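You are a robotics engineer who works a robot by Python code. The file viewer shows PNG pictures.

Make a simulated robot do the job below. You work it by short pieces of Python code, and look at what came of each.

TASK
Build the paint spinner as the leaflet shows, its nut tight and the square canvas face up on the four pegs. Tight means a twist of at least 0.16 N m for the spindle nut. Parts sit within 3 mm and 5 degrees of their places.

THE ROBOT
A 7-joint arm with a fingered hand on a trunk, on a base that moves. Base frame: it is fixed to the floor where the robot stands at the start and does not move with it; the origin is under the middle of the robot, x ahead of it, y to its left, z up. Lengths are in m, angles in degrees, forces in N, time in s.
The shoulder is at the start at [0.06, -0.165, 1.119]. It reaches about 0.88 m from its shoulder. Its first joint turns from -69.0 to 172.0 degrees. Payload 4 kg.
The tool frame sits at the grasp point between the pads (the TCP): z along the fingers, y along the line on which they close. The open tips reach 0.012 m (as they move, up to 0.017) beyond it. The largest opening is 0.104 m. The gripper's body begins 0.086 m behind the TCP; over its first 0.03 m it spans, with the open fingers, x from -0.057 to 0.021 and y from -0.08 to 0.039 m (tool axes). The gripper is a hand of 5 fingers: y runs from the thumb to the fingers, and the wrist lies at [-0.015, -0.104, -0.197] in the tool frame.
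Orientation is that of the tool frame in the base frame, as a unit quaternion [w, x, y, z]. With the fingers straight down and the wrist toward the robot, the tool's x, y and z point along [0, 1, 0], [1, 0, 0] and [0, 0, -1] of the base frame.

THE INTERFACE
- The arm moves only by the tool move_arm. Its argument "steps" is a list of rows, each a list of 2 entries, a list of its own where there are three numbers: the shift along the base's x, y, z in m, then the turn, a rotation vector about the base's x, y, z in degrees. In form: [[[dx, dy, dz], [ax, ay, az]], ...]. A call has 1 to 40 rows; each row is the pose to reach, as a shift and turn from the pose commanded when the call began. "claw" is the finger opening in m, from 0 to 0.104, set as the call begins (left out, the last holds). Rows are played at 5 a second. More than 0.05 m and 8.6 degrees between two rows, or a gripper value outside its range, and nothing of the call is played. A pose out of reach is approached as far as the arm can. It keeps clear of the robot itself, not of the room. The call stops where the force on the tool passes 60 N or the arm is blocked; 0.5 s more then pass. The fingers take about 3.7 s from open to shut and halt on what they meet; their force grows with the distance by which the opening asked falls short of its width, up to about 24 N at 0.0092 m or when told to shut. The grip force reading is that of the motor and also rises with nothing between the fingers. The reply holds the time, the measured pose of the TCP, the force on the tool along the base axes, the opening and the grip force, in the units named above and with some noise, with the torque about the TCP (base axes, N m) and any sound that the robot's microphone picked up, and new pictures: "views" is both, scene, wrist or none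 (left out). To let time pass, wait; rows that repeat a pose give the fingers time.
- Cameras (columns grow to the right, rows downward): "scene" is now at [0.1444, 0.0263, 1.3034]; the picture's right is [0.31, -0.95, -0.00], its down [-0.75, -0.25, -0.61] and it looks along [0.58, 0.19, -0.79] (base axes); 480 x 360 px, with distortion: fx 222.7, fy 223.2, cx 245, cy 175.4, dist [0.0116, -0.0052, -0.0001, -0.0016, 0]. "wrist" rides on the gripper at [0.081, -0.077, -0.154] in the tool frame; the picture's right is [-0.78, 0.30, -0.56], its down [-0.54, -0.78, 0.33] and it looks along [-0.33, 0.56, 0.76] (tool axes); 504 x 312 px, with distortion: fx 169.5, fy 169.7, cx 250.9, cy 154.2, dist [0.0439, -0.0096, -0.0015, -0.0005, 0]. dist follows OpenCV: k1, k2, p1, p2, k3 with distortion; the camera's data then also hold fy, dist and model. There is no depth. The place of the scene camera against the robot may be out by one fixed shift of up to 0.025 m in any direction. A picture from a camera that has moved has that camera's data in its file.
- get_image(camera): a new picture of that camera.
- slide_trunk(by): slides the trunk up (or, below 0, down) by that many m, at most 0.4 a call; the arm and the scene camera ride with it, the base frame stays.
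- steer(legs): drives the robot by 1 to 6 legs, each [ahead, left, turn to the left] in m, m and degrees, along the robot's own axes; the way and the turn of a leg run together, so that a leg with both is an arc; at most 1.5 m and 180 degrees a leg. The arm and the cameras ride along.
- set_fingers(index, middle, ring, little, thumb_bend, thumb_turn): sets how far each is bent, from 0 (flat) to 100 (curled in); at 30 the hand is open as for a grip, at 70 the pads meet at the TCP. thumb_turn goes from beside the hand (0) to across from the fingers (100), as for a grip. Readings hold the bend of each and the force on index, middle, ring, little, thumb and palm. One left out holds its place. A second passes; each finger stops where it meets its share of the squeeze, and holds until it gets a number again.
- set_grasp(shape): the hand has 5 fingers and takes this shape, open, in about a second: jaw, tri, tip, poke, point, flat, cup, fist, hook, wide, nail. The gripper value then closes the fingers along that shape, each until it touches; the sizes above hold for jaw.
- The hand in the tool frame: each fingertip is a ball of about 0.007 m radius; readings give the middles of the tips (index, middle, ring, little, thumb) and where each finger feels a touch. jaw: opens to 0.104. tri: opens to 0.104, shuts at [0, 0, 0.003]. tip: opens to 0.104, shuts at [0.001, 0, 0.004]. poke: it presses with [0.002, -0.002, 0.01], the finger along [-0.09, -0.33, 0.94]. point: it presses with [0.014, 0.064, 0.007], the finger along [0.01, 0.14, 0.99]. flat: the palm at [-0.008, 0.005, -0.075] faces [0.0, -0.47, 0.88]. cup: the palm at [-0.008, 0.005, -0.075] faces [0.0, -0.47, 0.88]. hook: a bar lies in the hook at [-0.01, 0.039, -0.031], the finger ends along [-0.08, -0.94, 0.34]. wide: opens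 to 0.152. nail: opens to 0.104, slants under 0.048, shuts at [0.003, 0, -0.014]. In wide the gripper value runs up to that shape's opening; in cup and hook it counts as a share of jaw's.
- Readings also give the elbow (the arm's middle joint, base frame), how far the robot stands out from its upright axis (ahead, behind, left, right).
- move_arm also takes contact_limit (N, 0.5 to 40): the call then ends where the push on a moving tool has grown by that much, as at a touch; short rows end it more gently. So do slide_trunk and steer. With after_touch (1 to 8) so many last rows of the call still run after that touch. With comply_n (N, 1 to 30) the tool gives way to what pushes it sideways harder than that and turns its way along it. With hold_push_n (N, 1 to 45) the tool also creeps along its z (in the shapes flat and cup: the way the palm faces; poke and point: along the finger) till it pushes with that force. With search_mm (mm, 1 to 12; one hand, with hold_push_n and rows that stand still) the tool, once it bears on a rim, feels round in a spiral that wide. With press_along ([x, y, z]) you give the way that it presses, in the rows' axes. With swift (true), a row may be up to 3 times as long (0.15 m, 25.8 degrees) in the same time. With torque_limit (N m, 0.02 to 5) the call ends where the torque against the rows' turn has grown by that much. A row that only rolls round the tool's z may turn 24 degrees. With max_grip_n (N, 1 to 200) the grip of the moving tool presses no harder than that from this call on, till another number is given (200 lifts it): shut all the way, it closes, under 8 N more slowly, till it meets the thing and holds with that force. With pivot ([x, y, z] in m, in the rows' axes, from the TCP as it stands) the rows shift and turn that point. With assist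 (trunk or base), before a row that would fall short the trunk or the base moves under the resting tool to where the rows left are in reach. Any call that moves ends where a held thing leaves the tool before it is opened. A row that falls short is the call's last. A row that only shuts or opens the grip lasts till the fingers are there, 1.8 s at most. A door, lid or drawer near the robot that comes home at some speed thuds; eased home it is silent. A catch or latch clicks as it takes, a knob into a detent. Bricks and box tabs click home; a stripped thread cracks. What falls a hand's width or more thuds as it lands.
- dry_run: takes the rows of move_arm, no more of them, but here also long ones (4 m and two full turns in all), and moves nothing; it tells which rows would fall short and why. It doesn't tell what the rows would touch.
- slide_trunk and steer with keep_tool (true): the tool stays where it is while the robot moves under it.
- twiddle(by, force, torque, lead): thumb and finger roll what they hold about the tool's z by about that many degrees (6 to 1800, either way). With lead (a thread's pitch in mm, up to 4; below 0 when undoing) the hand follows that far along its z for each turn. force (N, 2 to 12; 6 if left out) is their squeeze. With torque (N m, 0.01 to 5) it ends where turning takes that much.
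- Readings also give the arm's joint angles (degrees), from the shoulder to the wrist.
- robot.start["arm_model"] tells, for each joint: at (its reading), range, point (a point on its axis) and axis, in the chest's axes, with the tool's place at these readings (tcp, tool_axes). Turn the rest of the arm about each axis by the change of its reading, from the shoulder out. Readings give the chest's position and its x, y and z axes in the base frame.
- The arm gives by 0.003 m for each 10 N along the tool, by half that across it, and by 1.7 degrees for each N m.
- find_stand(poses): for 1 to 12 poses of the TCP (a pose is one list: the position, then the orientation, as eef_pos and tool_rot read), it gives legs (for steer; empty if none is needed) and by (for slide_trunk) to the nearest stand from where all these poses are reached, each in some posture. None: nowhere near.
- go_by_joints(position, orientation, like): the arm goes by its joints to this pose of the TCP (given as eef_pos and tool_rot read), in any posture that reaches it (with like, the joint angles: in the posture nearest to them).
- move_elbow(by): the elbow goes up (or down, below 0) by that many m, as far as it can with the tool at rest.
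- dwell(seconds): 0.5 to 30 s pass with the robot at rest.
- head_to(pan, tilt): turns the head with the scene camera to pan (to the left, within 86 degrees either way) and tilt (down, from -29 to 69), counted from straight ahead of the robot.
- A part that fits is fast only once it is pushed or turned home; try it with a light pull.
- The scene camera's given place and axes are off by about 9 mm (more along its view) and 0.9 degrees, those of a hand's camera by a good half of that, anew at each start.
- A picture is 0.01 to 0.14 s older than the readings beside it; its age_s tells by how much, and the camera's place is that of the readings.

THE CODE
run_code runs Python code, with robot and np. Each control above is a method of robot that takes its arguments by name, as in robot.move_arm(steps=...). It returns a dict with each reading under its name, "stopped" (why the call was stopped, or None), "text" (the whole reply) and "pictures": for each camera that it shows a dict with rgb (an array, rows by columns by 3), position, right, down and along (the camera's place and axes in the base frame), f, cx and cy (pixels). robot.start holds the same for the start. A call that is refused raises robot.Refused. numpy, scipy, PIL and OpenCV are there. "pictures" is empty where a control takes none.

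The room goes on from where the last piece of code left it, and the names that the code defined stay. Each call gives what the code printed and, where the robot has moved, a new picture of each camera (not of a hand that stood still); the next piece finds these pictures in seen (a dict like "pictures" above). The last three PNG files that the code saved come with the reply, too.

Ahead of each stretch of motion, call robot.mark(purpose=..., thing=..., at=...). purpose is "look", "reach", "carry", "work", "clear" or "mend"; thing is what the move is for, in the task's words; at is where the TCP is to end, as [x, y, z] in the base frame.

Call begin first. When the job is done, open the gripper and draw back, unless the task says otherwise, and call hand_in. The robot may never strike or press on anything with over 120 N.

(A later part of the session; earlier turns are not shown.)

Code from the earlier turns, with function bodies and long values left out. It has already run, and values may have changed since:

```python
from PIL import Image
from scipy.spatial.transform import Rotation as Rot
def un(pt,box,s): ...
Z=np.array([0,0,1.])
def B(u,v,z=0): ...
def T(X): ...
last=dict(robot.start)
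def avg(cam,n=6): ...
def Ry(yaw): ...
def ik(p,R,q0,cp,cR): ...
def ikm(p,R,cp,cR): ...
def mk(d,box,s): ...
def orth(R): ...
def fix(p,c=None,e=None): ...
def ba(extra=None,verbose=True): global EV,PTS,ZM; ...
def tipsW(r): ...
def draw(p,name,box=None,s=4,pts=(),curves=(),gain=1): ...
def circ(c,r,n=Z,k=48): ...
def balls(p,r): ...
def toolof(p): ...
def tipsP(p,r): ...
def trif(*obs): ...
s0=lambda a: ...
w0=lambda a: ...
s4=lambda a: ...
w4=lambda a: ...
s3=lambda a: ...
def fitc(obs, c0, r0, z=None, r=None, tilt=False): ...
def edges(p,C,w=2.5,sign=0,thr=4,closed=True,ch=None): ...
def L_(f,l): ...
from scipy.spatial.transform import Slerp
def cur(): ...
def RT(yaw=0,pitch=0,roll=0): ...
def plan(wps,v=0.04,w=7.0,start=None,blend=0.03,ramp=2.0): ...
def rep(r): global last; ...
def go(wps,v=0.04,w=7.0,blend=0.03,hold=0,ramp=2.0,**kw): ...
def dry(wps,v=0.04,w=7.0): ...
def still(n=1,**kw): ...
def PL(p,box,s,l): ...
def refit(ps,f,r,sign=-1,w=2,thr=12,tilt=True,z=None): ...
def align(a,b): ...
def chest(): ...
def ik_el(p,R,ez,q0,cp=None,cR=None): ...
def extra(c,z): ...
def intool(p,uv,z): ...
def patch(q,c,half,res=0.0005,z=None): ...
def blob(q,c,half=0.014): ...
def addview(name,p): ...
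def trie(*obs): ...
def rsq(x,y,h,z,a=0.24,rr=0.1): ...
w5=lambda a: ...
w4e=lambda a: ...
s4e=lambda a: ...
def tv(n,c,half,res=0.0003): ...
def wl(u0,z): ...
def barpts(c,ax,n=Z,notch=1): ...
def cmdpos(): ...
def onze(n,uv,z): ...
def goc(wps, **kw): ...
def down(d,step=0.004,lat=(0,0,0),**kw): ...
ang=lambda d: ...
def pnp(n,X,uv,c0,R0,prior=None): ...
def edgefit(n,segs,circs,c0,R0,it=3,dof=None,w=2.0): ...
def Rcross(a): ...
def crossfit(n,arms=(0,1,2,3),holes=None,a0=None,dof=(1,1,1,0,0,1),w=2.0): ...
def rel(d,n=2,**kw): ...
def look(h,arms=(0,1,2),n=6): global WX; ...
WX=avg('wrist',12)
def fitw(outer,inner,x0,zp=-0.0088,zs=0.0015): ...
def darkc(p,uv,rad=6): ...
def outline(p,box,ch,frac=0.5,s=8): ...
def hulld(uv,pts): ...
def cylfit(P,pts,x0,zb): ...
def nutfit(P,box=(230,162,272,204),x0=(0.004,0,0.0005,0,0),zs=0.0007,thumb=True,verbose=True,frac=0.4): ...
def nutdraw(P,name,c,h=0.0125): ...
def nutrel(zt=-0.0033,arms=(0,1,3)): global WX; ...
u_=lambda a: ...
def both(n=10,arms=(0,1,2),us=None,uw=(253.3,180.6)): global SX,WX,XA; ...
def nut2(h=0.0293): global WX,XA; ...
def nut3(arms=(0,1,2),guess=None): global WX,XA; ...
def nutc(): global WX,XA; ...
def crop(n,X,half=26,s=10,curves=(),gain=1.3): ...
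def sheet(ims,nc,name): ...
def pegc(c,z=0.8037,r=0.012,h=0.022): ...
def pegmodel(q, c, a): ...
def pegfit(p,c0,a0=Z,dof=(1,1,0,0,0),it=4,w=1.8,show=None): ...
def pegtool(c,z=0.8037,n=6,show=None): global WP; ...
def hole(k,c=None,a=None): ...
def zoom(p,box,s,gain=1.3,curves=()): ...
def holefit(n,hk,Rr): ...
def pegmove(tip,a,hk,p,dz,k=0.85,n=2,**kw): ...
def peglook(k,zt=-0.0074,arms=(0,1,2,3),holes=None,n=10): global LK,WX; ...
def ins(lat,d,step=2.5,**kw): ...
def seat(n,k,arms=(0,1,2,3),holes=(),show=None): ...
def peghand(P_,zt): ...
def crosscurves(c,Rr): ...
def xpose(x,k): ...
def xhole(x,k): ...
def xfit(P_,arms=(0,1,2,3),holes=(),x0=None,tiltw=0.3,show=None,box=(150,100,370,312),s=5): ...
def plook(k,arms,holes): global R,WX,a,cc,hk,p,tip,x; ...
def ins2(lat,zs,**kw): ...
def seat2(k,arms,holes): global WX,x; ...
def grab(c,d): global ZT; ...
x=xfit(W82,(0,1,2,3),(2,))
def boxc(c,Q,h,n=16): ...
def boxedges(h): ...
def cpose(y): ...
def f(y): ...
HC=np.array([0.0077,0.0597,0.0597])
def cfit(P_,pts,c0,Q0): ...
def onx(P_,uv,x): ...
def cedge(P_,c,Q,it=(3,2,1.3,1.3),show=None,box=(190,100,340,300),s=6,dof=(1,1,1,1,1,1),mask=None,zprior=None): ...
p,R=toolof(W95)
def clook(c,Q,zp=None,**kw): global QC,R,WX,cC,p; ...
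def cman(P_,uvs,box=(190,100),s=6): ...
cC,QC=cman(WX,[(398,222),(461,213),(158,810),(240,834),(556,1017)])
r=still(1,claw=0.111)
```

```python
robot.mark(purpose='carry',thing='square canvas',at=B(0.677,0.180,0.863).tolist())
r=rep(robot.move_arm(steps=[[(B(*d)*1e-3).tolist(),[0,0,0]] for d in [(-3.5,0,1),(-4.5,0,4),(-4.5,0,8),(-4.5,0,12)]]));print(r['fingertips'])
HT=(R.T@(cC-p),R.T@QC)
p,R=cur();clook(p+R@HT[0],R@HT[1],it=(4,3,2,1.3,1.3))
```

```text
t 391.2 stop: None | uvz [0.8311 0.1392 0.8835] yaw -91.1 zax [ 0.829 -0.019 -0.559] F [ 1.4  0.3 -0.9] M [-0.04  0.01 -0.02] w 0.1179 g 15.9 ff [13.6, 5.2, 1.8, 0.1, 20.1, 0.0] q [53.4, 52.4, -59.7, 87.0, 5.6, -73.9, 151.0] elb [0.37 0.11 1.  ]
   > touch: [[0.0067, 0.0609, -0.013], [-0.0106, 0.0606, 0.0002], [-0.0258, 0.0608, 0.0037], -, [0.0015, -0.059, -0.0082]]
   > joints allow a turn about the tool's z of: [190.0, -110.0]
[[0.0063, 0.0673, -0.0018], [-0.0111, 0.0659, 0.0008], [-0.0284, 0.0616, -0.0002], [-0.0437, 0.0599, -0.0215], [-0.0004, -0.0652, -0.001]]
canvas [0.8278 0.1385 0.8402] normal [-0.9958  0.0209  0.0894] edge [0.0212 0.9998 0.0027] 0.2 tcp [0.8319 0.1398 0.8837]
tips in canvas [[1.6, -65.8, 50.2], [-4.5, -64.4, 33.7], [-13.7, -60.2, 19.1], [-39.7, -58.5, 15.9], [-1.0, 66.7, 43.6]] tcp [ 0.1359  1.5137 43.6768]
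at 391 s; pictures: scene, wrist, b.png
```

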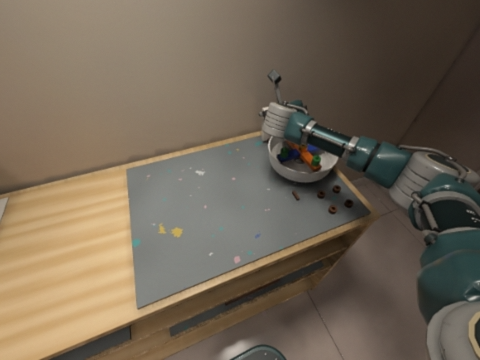

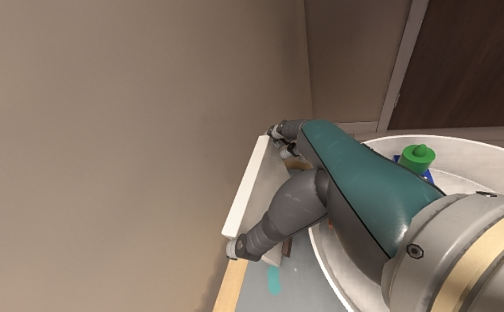

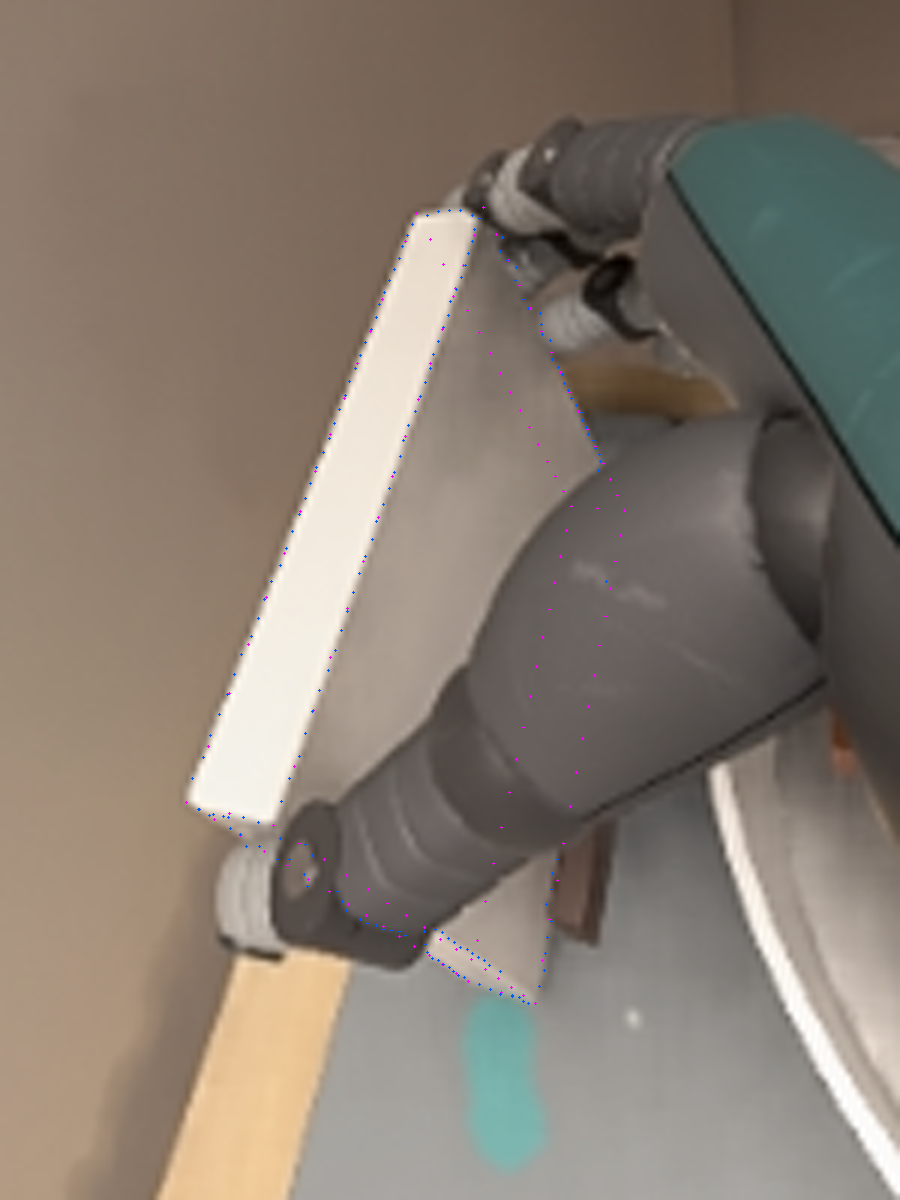

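```python
HT=(R.T@(cC-p),R.T@QC);print(HT[0]*1e3,HT[1].round(3))
XS=np.array([0.6768,0.1360,0.8335,0,0,1.4,0.8]);PLACED=(0,1,2,3)
def flatpose(c,a):
    Rc=Rcross(a);Q=np.c_[-Z,-Rc[:,0],Rc[:,1]];Rt=Q@HT[1].T;return c-Rt@HT[0],Rt,Q
PF,RF,QF=flatpose(B(*XS[:2],0.8555+0.0077+0.026),1.1);print(np.linalg.det(QF),T(PF),T(RF[:,2]),T(RF[:,1]))
pc=cmdpos();R0=cur()[1];sl=Slerp([0,1],Rot.from_matrix([R0,RF]))
wps=[(pc+B(0.002,0,0.075),None),(B(0.81,0.15,1.0),sl(0.25).as_matrix()),(B(0.70,0.176,0.945),sl(0.9).as_matrix()),(PF+Z*0.025,RF),(PF,RF)]
rows=plan(wps,0.035,7,start=(pc,R0),blend=0.02)
G=np.array([[HC[0],a,b] for a in np.linspace(-.06,.06,13) for b in np.linspace(-.06,.06,13)]+[[-HC[0],a,-.06] for a in np.linspace(-.06,.06,13)])
for d,w in rows:
    Rr=Rot.from_rotvec(np.radians(w)).as_matrix()@R0;pp=pc+d;P=np.array([T(v) for v in pp+(HT[0]+G@HT[1].T)@Rr.T]);rr=np.hypot(P[:,0]-0.677,P[:,1]-0.136)
    cl=np.minimum(np.hypot(np.maximum(rr-0.107,0),np.maximum(P[:,2]-0.8445,0)),np.hypot(np.maximum(rr-0.075,0),np.maximum(P[:,2]-0.869,0))).min()
    print(T(pp).round(3),'clear',round(cl*1e3),'cam',T(pp+Rr@[0.081,-0.077,-0.154]).round(3))
print(robot.dry_run(steps=rows)['text'])
```

```text
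[-38.3227   1.3997  20.9614] [[ 0.483  0.003  0.876]
 [ 0.001 -1.     0.003]
 [ 0.876 -0.001 -0.483]]
1.0 [0.6744 0.1796 0.8891] [ 0.0099 -0.4825 -0.8758] [ 0.9998  0.0218 -0.0007]
[0.831 0.139 0.893] clear 30 cam [0.75  0.218 1.046]
[0.831 0.139 0.919] clear 30 cam [0.751 0.218 1.072]
[0.832 0.14  0.951] clear 30 cam [0.751 0.219 1.104]
[0.828 0.141 0.967] clear 30 cam [0.751 0.224 1.12 ]
[0.823 0.144 0.977] clear 30 cam [0.749 0.231 1.129]
[0.818 0.146 0.986] clear 31 cam [0.748 0.238 1.138]
[0.812 0.149 0.996] clear 26 cam [0.745 0.246 1.145]
[0.804 0.151 0.997] clear 22 cam [0.74  0.253 1.145]
[0.795 0.154 0.992] clear 19 cam [0.732 0.26  1.137]
[0.785 0.156 0.987] clear 18 cam [0.724 0.268 1.129]
[0.775 0.158 0.982] clear 18 cam [0.715 0.275 1.12 ]
[0.765 0.161 0.977] clear 20 cam [0.705 0.282 1.111]
[0.755 0.163 0.973] clear 23 cam [0.695 0.289 1.102]
[0.745 0.165 0.968] clear 26 cam [0.684 0.295 1.093]
[0.735 0.168 0.963] clear 30 cam [0.672 0.301 1.083]
[0.725 0.17  0.958] clear 35 cam [0.66  0.306 1.073]
[0.716 0.172 0.953] clear 41 cam [0.648 0.311 1.064]
[0.706 0.175 0.948] clear 46 cam [0.634 0.316 1.054]
[0.693 0.177 0.937] clear 46 cam [0.619 0.319 1.038]
[0.679 0.179 0.918] clear 38 cam [0.601 0.322 1.016]
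[0.674 0.18  0.898] clear 21 cam [0.594 0.323 0.994]
[0.674 0.18  0.889] clear 13 cam [0.594 0.323 0.985]
every row is in reach
fingertips at the last pose, as now bent (base frame): [[0.764, -0.021, 0.887], [0.759, -0.036, 0.893], [0.751, -0.049, 0.902], [0.748, -0.052, 0.927], [0.635, 0.006, 0.889]]
at 391 s; pictures: scene, wrist
```

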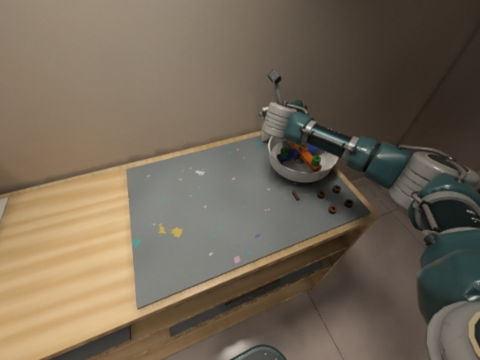

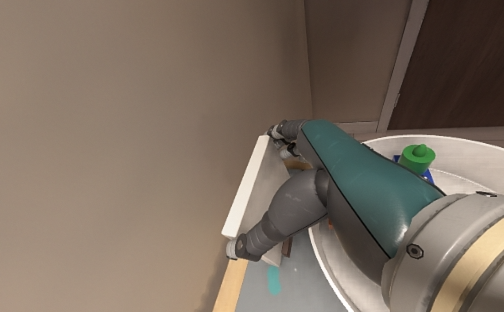

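```python
wps[-2]=(PF+Z*0.03,RF);wps[-1]=(PF+Z*0.006,RF)
r=goc(wps,v=0.035,w=7,blend=0.02);print(r['fingertips'])
p,R=cur();clook(p+R@HT[0],R@HT[1],it=(4,3,2,1.3,1.3));W96=WX
draw(W96,'a.png',(120,80,360,312),5,curves=[circ(xhole(XS,k)+Z*0.022,0.012,k=20) for k in range(4)])
```

```text
t 396.0 stop: None | uvz [0.6735 0.1805 0.8927] yaw 1.5 zax [ 0.01  -0.481 -0.877] F [ 0.5  0.4 -0.7] M [ 0.01 -0.01  0.01] w 0.117 g 15.4 ff [14.3, 5.6, 0.4, 0.0, 19.7, 0.1] q [70.3, 69.2, -74.8, 113.1, 38.0, -78.6, 36.4] elb [0.32 0.06 1.08]
   > touch: [[0.0075, 0.0597, -0.0132], [-0.0104, 0.0598, 0.001], [-0.0239, 0.0599, 0.0047], -, [0.0016, -0.0598, -0.0093]]
   > joints allow a turn about the tool's z of: [60.0, -200.0]
[[0.0053, 0.066, -0.0014], [-0.011, 0.0651, 0.0007], [-0.0267, 0.0621, -0.0006], [-0.0437, 0.0599, -0.0215], [0.0001, -0.0648, -0.0019]]
canvas [0.6754 0.1353 0.8919] normal [ 0.0095 -0.0123  0.9999] edge [-0.9997 -0.0237  0.0092] 0.19 tcp [0.6735 0.179  0.8931]
tips in canvas [[0.5, -65.2, 49.1], [-5.7, -64.2, 33.8], [-14.5, -61.2, 20.8], [-41.0, -58.9, 16.2], [-2.0, 65.7, 44.8]] tcp [-0.6408  0.8524 43.7522]
at 396 s; pictures: scene, wrist, b.png, a.png
```

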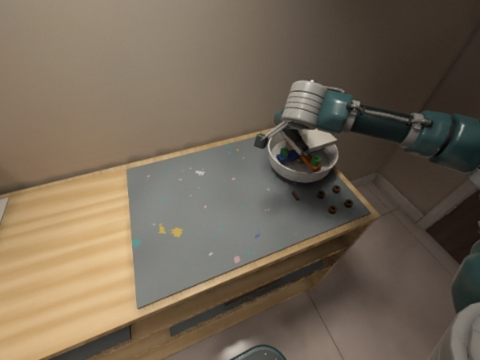

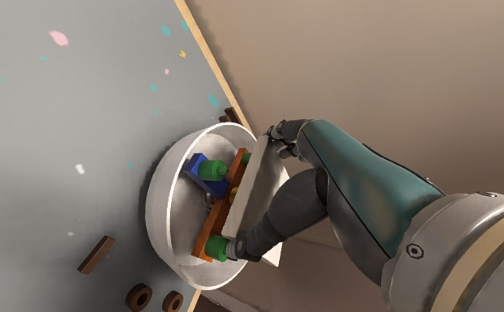

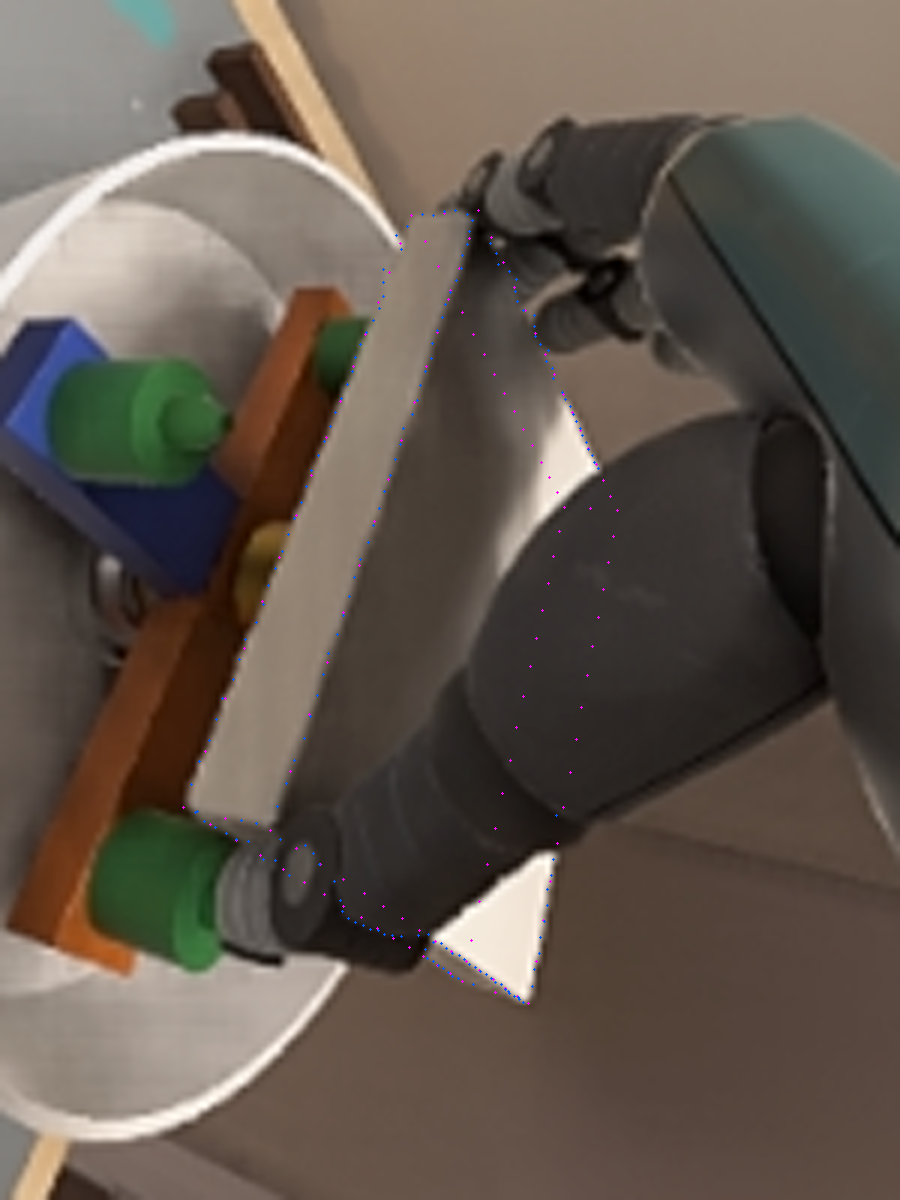

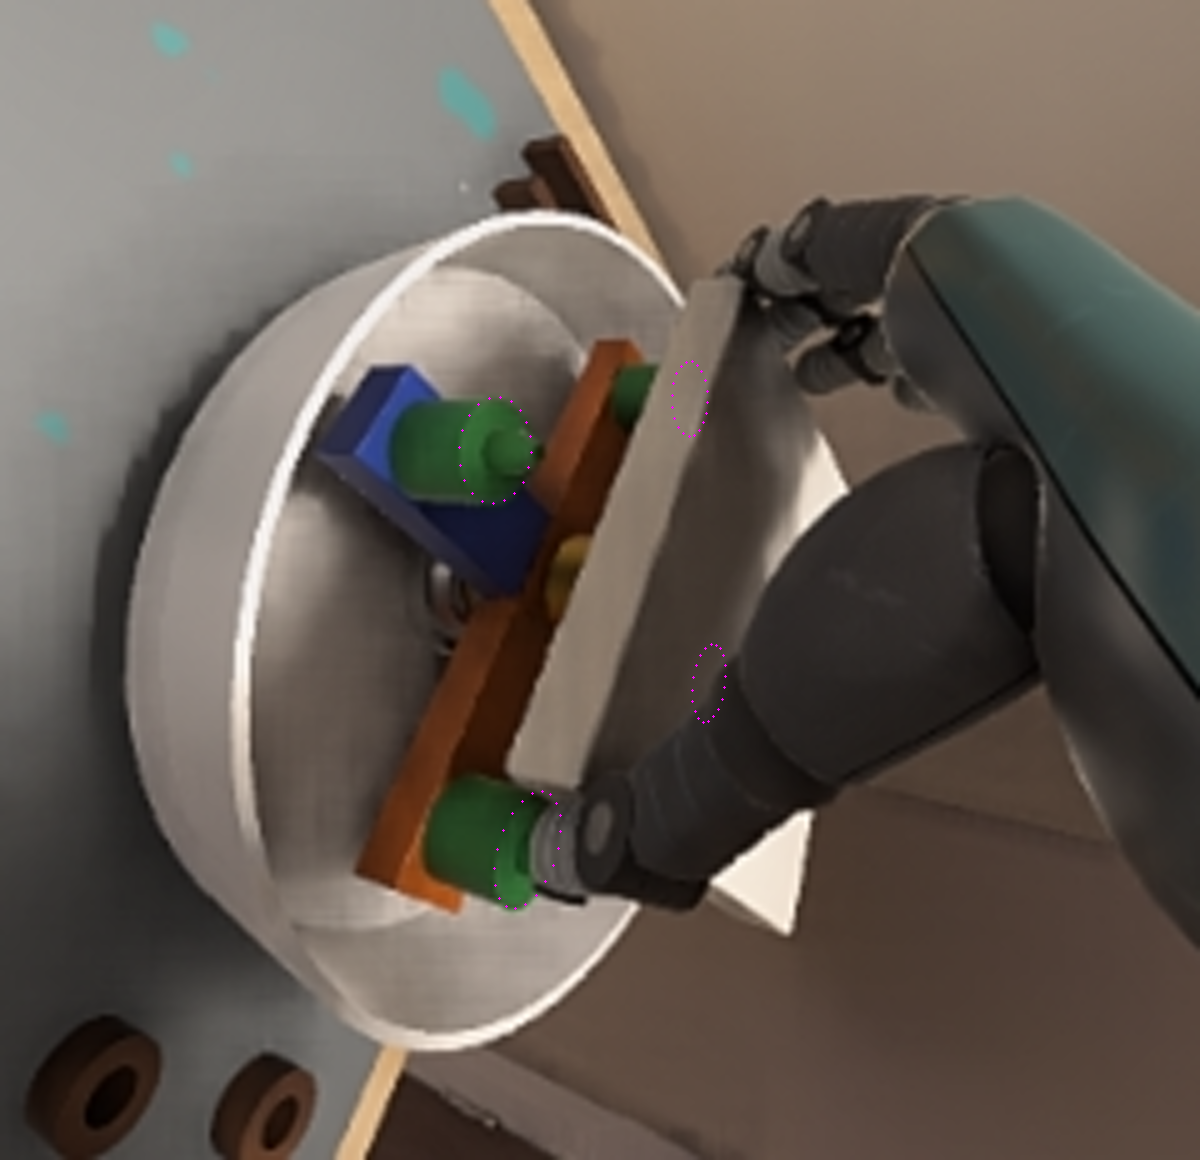

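```python
PLACED=(1,2)
def crel():
    global x
    x=xfit(WX,(0,1,2),(),show='a.png',box=(170,135,290,275),s=8)
    pg=[pegfit(WX,xhole(x,k)+Z*0.022)[0] for k in (1,2)];print([T(a_-xhole(x,k))*1e3 for a_,k in zip(pg,(1,2))])
    d=T(cC)-x[:3];print('canvas-cross mm',d[:2]*1e3,'underside over shoulders',(d[2]-0.022-HC[0])*1e3,'canvas angle',ang(T(-QC[:,1])));return d
d=crel()
```

```text
xfit [ 0.6762  0.1355  0.833   0.0031 -0.0791  1.6893  0.3499] med 0.11 182
[array([-0.0891, -0.0796, 22.    ]), array([ 0.2874,  0.086 , 22.    ])]
canvas-cross mm [-0.8036 -0.2085] underside over shoulders 29.14081377943351 canvas angle 1.3599074399337494
at 396 s; pictures: a.png
```

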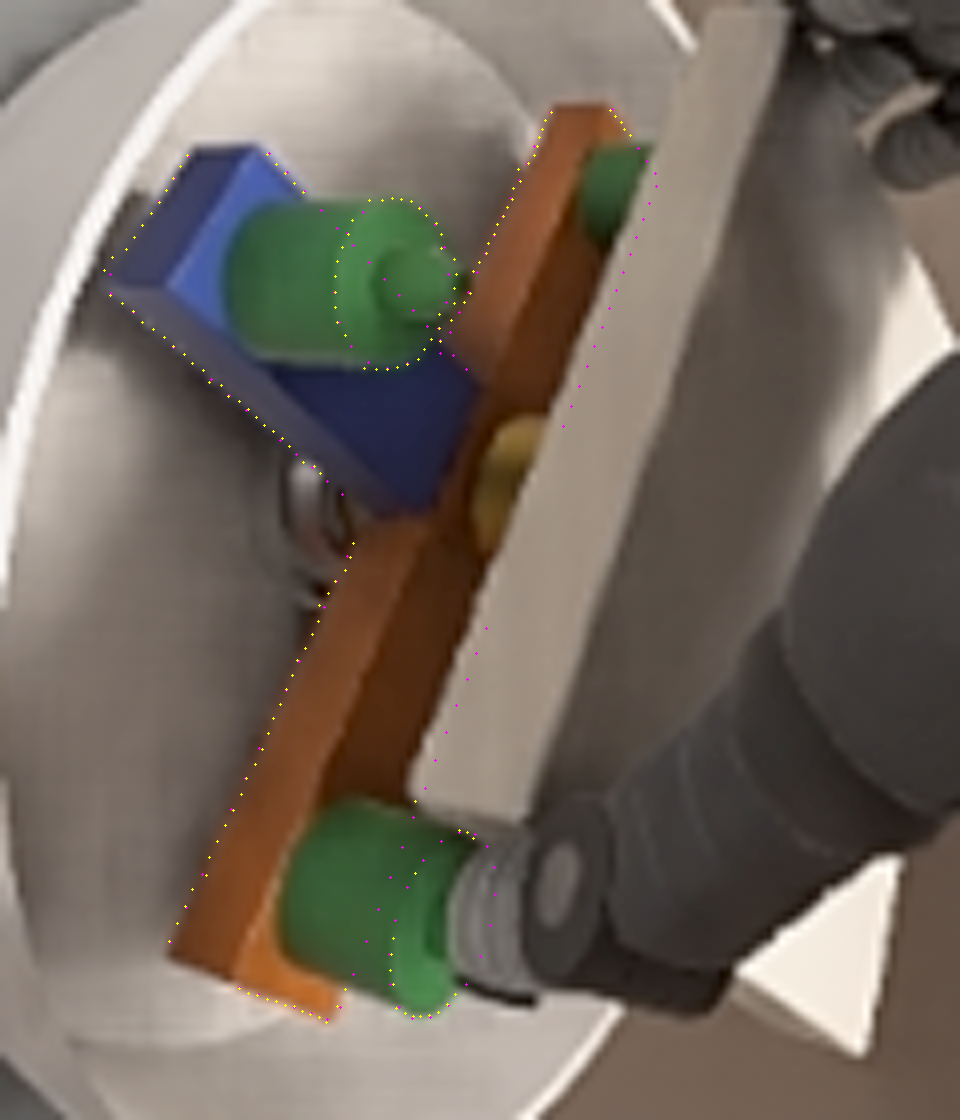

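```python
HT=(R.T@(cC-p),R.T@QC)
r=ins2((0.4,0.6),(5,10,15,19,23,26,29,31),contact_limit=2.0)
p,R=cur();clook(p+R@HT[0],R@HT[1],it=(4,3,2,1.3,1.3));W97=WX;d=crel()
```

```text
t 398.6 stop: stopped in row 8: the force on the tool changed by as much as was asked; the commanded pose now lies on the row's line, as far along as the tool got | uvz [0.6746 0.1809 0.8653] yaw 1.4 zax [ 0.008 -0.48  -0.877] F [ 0.2 -0.6  1.3] M [0.04 0.   0.02] w 0.1159 g 13.4 ff [12.6, 4.6, 0.4, 0.0, 17.3, 0.0] q [69.2, 68.5, -78.3, 111.9, 35.1, -75.8, 39.4] elb [0.32 0.06 1.07]
   > touch: [[0.0073, 0.0609, -0.0125], [-0.0108, 0.0601, 0.0014], [-0.0248, 0.0594, 0.0052], -, [0.001, -0.0599, -0.0091]]
   > joints allow a turn about the tool's z of: [60.0, -200.0]
   > stopped in row 8: the force on the tool changed by as much as was asked; the commanded pose now lies on the row's line, as far along as the tool got
canvas [0.6765 0.1376 0.8641] normal [0.0103 0.0094 0.9999] edge [-0.9997 -0.0224  0.0105] 0.19 tcp [0.6753 0.1818 0.8643]
tips in canvas [[1.1, -65.5, 49.8], [-5.5, -64.8, 34.2], [-14.9, -59.9, 20.3], [-40.5, -59.4, 15.8], [-1.7, 66.2, 44.6]] tcp [-0.6008  0.2842 44.1944]
xfit [ 0.677   0.137   0.8331 -0.2039  0.356   1.9961  0.5943] med 0.11 116
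[array([ 0.0472, -0.337 , 22.    ]), array([ 0.2685,  0.0198, 22.    ])]
canvas-cross mm [-0.4692  0.6076] underside over shoulders 1.313488761068465 canvas angle 1.2864460517726144
at 399 s; pictures: scene, wrist, b.png, a.png
```

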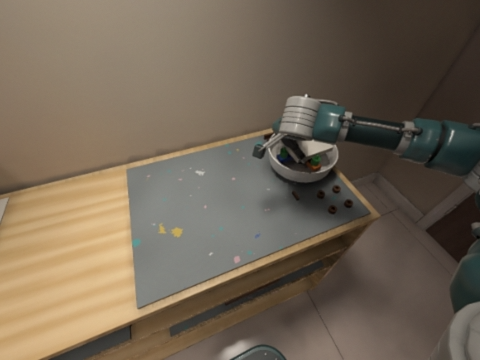

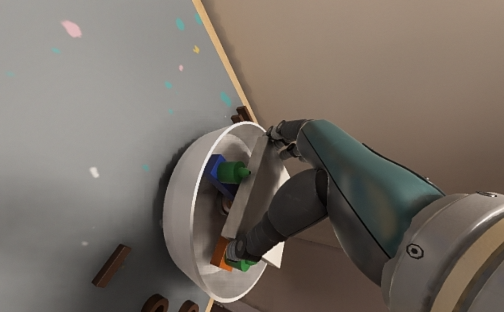

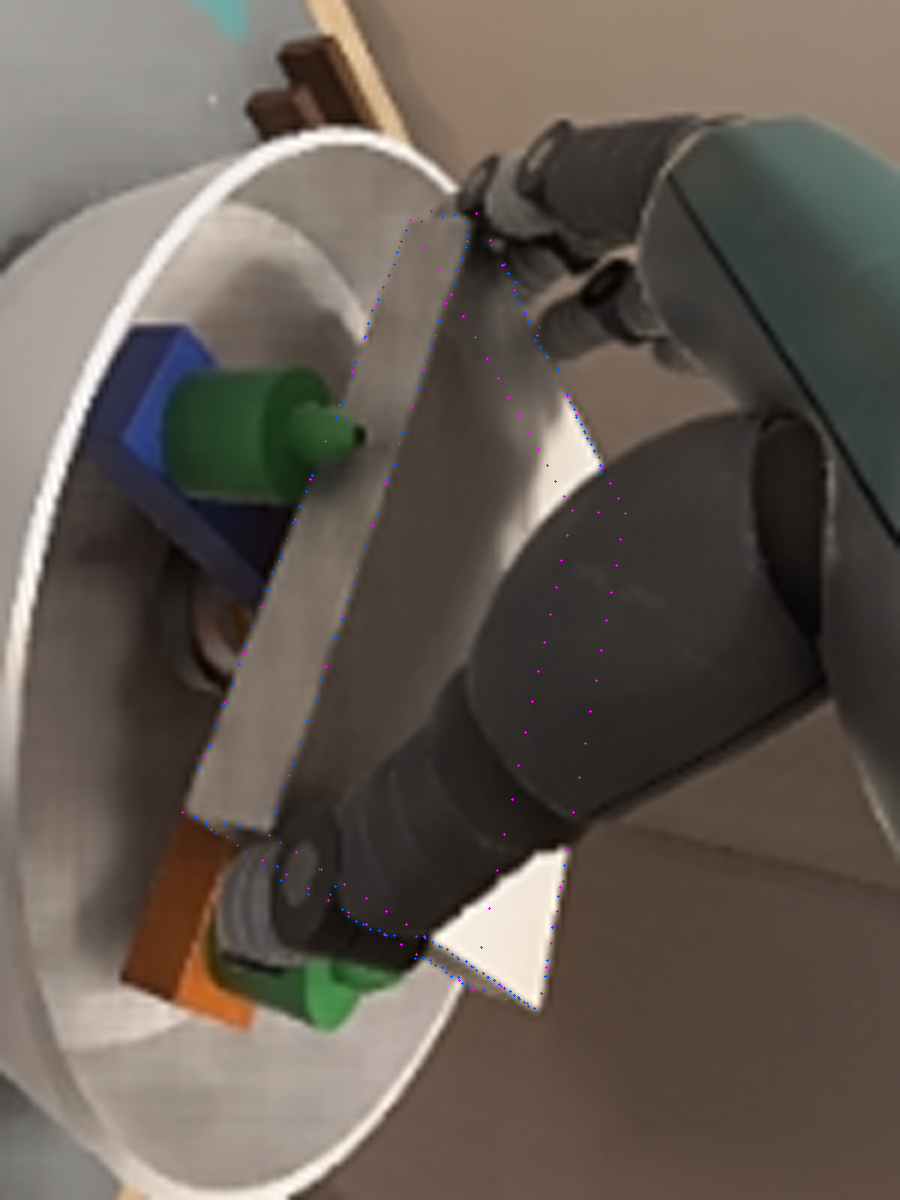

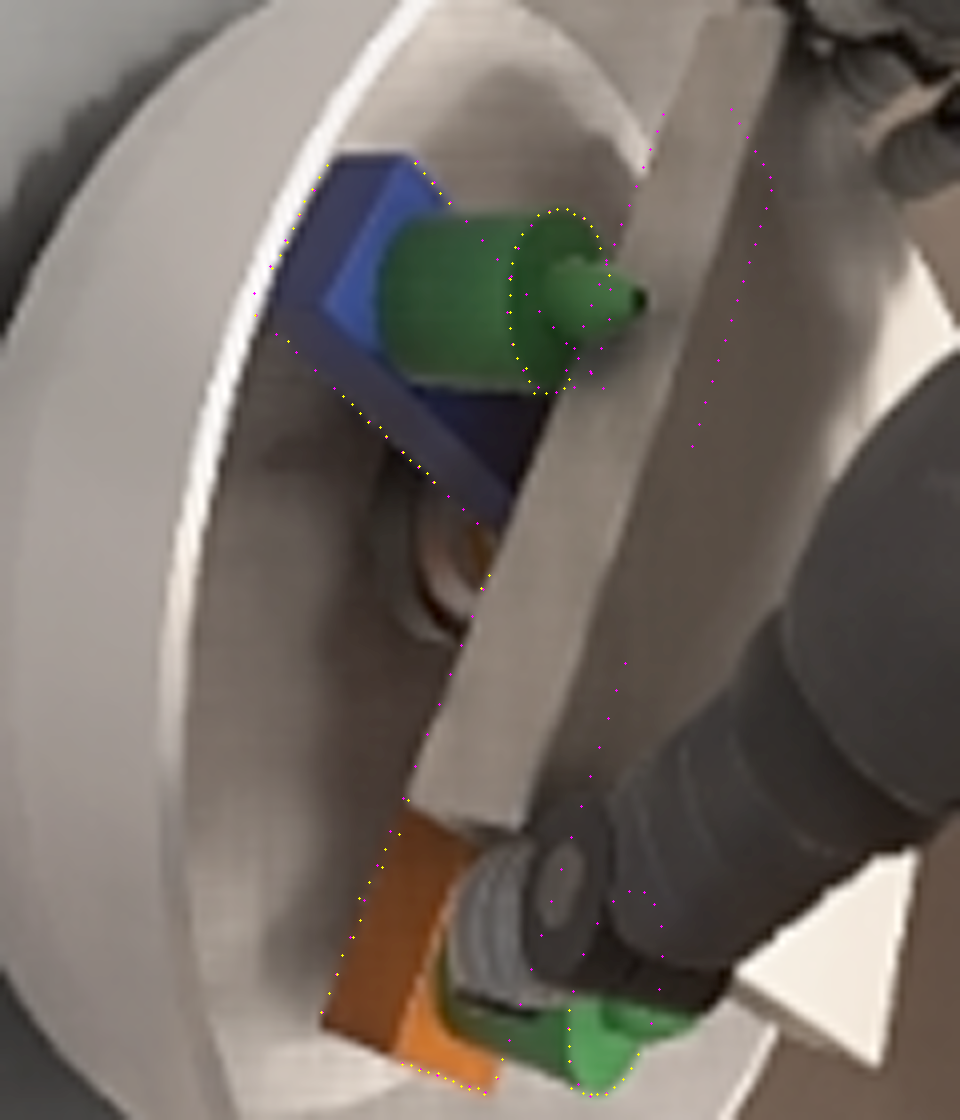

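```python
robot.mark(purpose='clear',thing='square canvas',at=B(0.62,0.17,0.97).tolist())
r=rep(robot.move_arm(steps=[[[0,0,-0.001],[0,0,0]]]*2,claw=0.138));print(r['fingertips'])
clook(cC,QC,it=(3,2,1.3,1.3));W98=WX;d=crel()
```

```text
t 399.5 stop: None | uvz [0.6749 0.1813 0.8634] yaw 1.4 zax [ 0.008 -0.48  -0.877] F [-0.  -0.3  0. ] M [ 0.01  0.   -0.02] w 0.1292 g 0.0 ff [0.0, 0.1, 0.0, 0.0, 0.0, 0.0] q [69.0, 68.6, -78.4, 111.9, 35.0, -75.6, 39.4] elb [0.32 0.06 1.07]
   > joints allow a turn about the tool's z of: [60.0, -200.0]
[[0.0057, 0.0715, -0.0064], [-0.0119, 0.0697, -0.0033], [-0.0284, 0.067, -0.0033], [-0.0434, 0.0647, -0.0253], [0.0006, -0.0722, -0.0059]]
canvas [0.6757 0.1368 0.8637] normal [ 0.006  -0.0025  1.    ] edge [-0.9997 -0.0235  0.0059] 0.12 tcp [0.6743 0.1804 0.8627]
tips in canvas [[-1.7, -71.1, 51.8], [-7.5, -69.4, 34.9], [-15.4, -66.7, 20.4], [-41.9, -64.4, 17.9], [-3.8, 72.6, 47.0]] tcp [ 1.0954  0.3639 43.6673]
xfit [ 0.6765  0.1353  0.8333 -0.6458 -0.4619  1.8955  0.5769] med 0.19 126
[array([ 0.0328, -0.0128, 22.    ]), array([-0.2087,  1.0679, 22.    ])]
canvas-cross mm [-0.8287  1.4619] underside over shoulders 0.652045348047919 canvas angle 1.345542264688239
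at 400 s; pictures: scene, wrist, b.png, a.png
```

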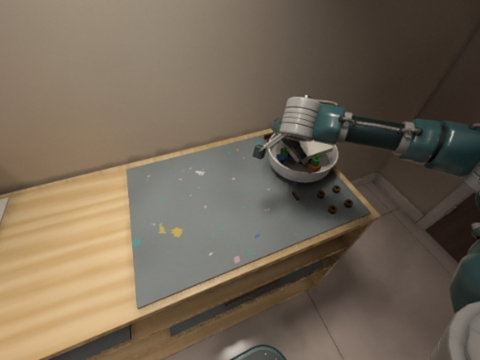

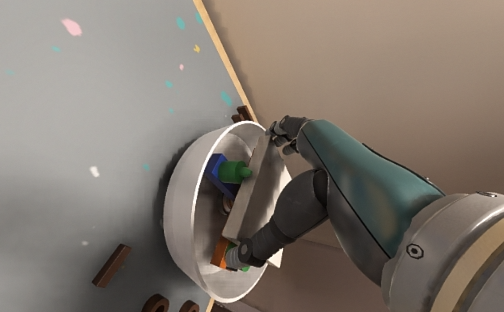

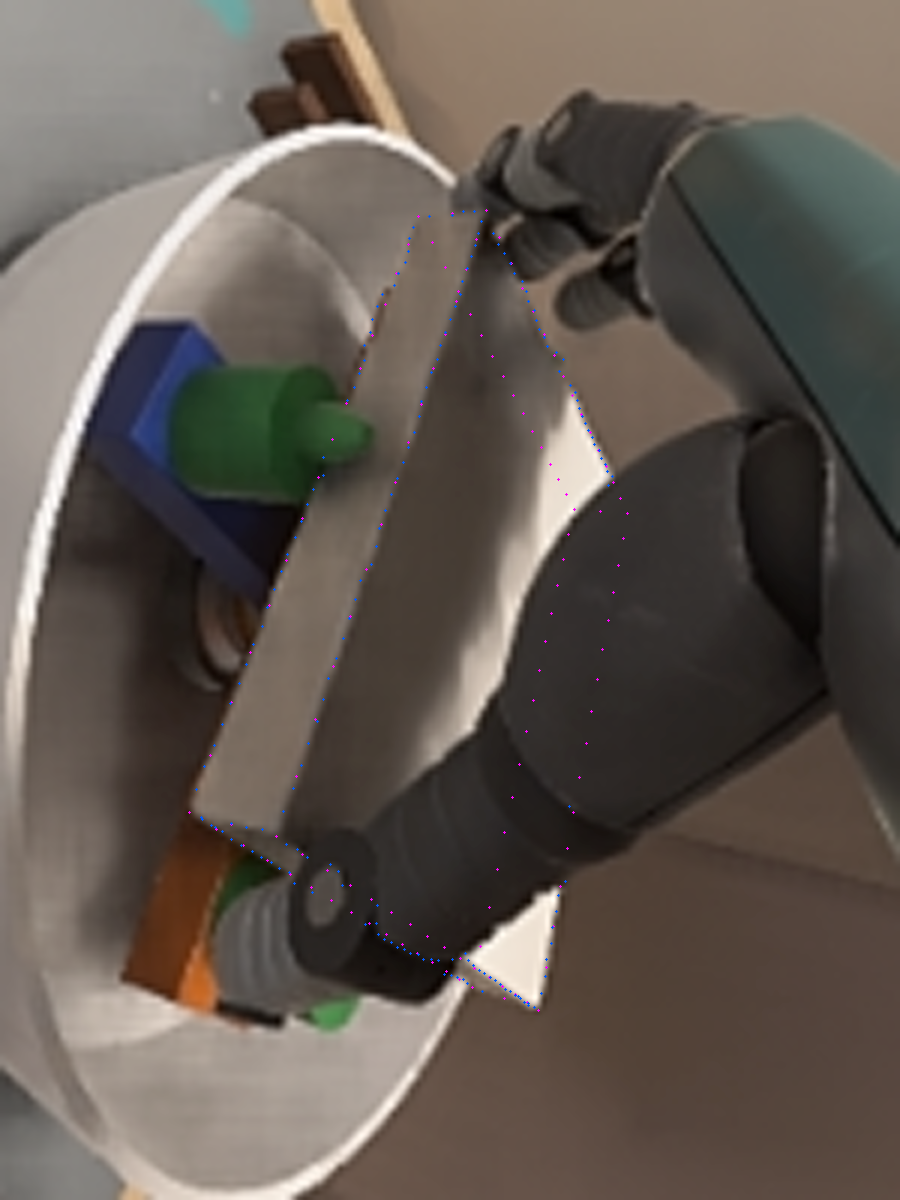

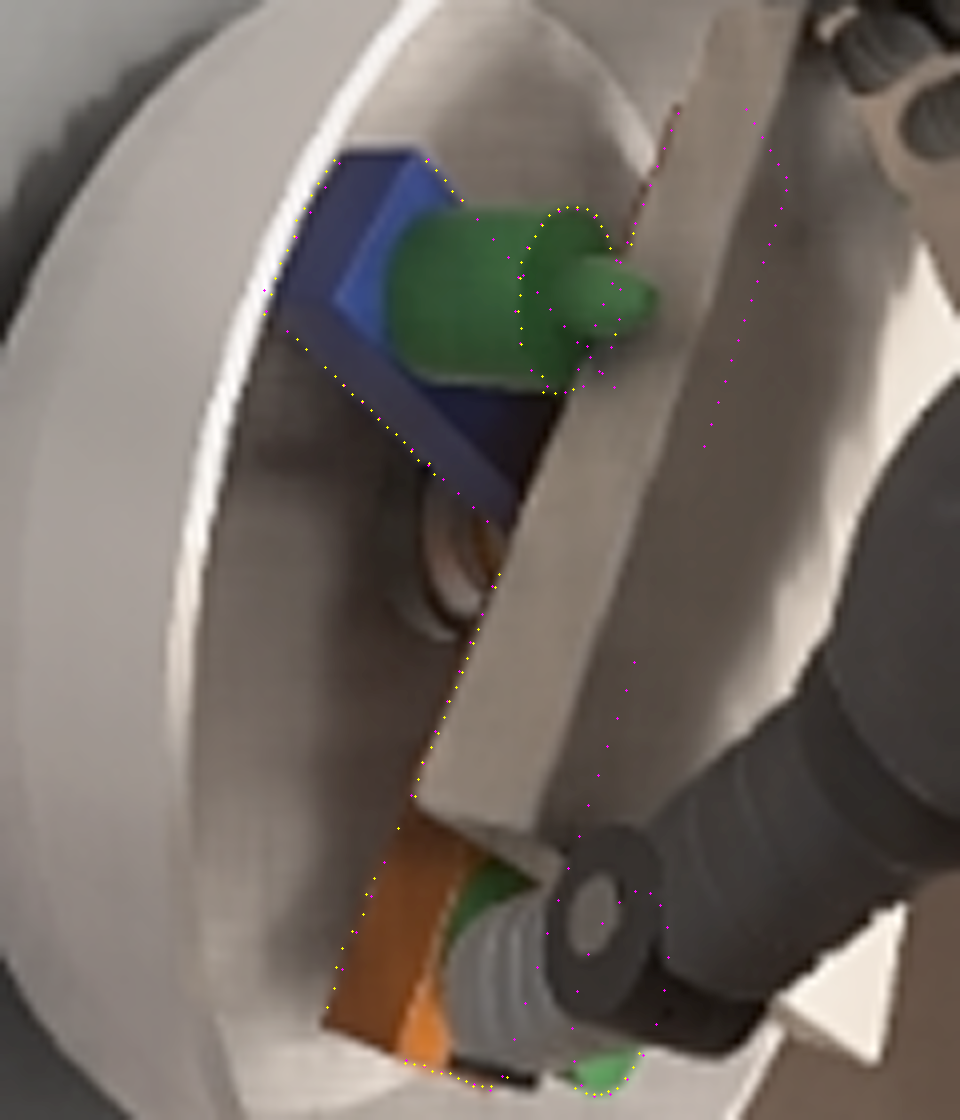

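```python
pc=cmdpos();robot.mark(purpose='clear',thing='square canvas',at=B(0.60,0.02,1.01).tolist())
r=goc([(pc+Z*0.07,None),(B(0.60,0.02,1.01),Ry(-50))],claw=0.15)
W99=avg('wrist',12);S99=avg('scene',12);WX=W99
c9,Q9,e=cedge(W99,cC,QC,it=(3,2,1.3,1.3),zprior=0.8635);print(T(c9),T(-Q9[:,0]),ang(T(-Q9[:,1])),e)
XS[5:]=1.9,0.6
cs=boxc(c9,Q9,HC)+[circ(xhole(XS,k)+Z*0.022,0.012,k=20) for k in range(4)]
Image.fromarray(crop('W99',c9,half=80,s=7,gain=1)).save('a.png');Image.fromarray(crop('W99',c9,half=80,s=7,gain=1,curves=cs)).save('b.png')
draw(S99,'c.png',(250,105,385,225),8)
```

```text
t 402.6 stop: None | uvz [0.5966 0.0183 1.0098] yaw -50.1 zax [-0.     0.004 -1.   ] F [-0.2 -0.4 -0.7] M [-0.    0.01  0.02] w 0.1497 g 0.0 ff [0.0, 0.0, 0.1, 0.0, 0.0, 0.0] q [76.5, 88.6, -61.2, 103.6, 60.0, -87.8, 61.5] elb [0.21 0.03 1.13]
   > joints allow a turn about the tool's z of: [40.0, -140.0]
[0.6767 0.136  0.8634] [0.0044 0.0003 1.    ] 1.1599455096759401 0.10753079801498949
at 403 s; pictures: scene, wrist, a.png, b.png, c.png
```

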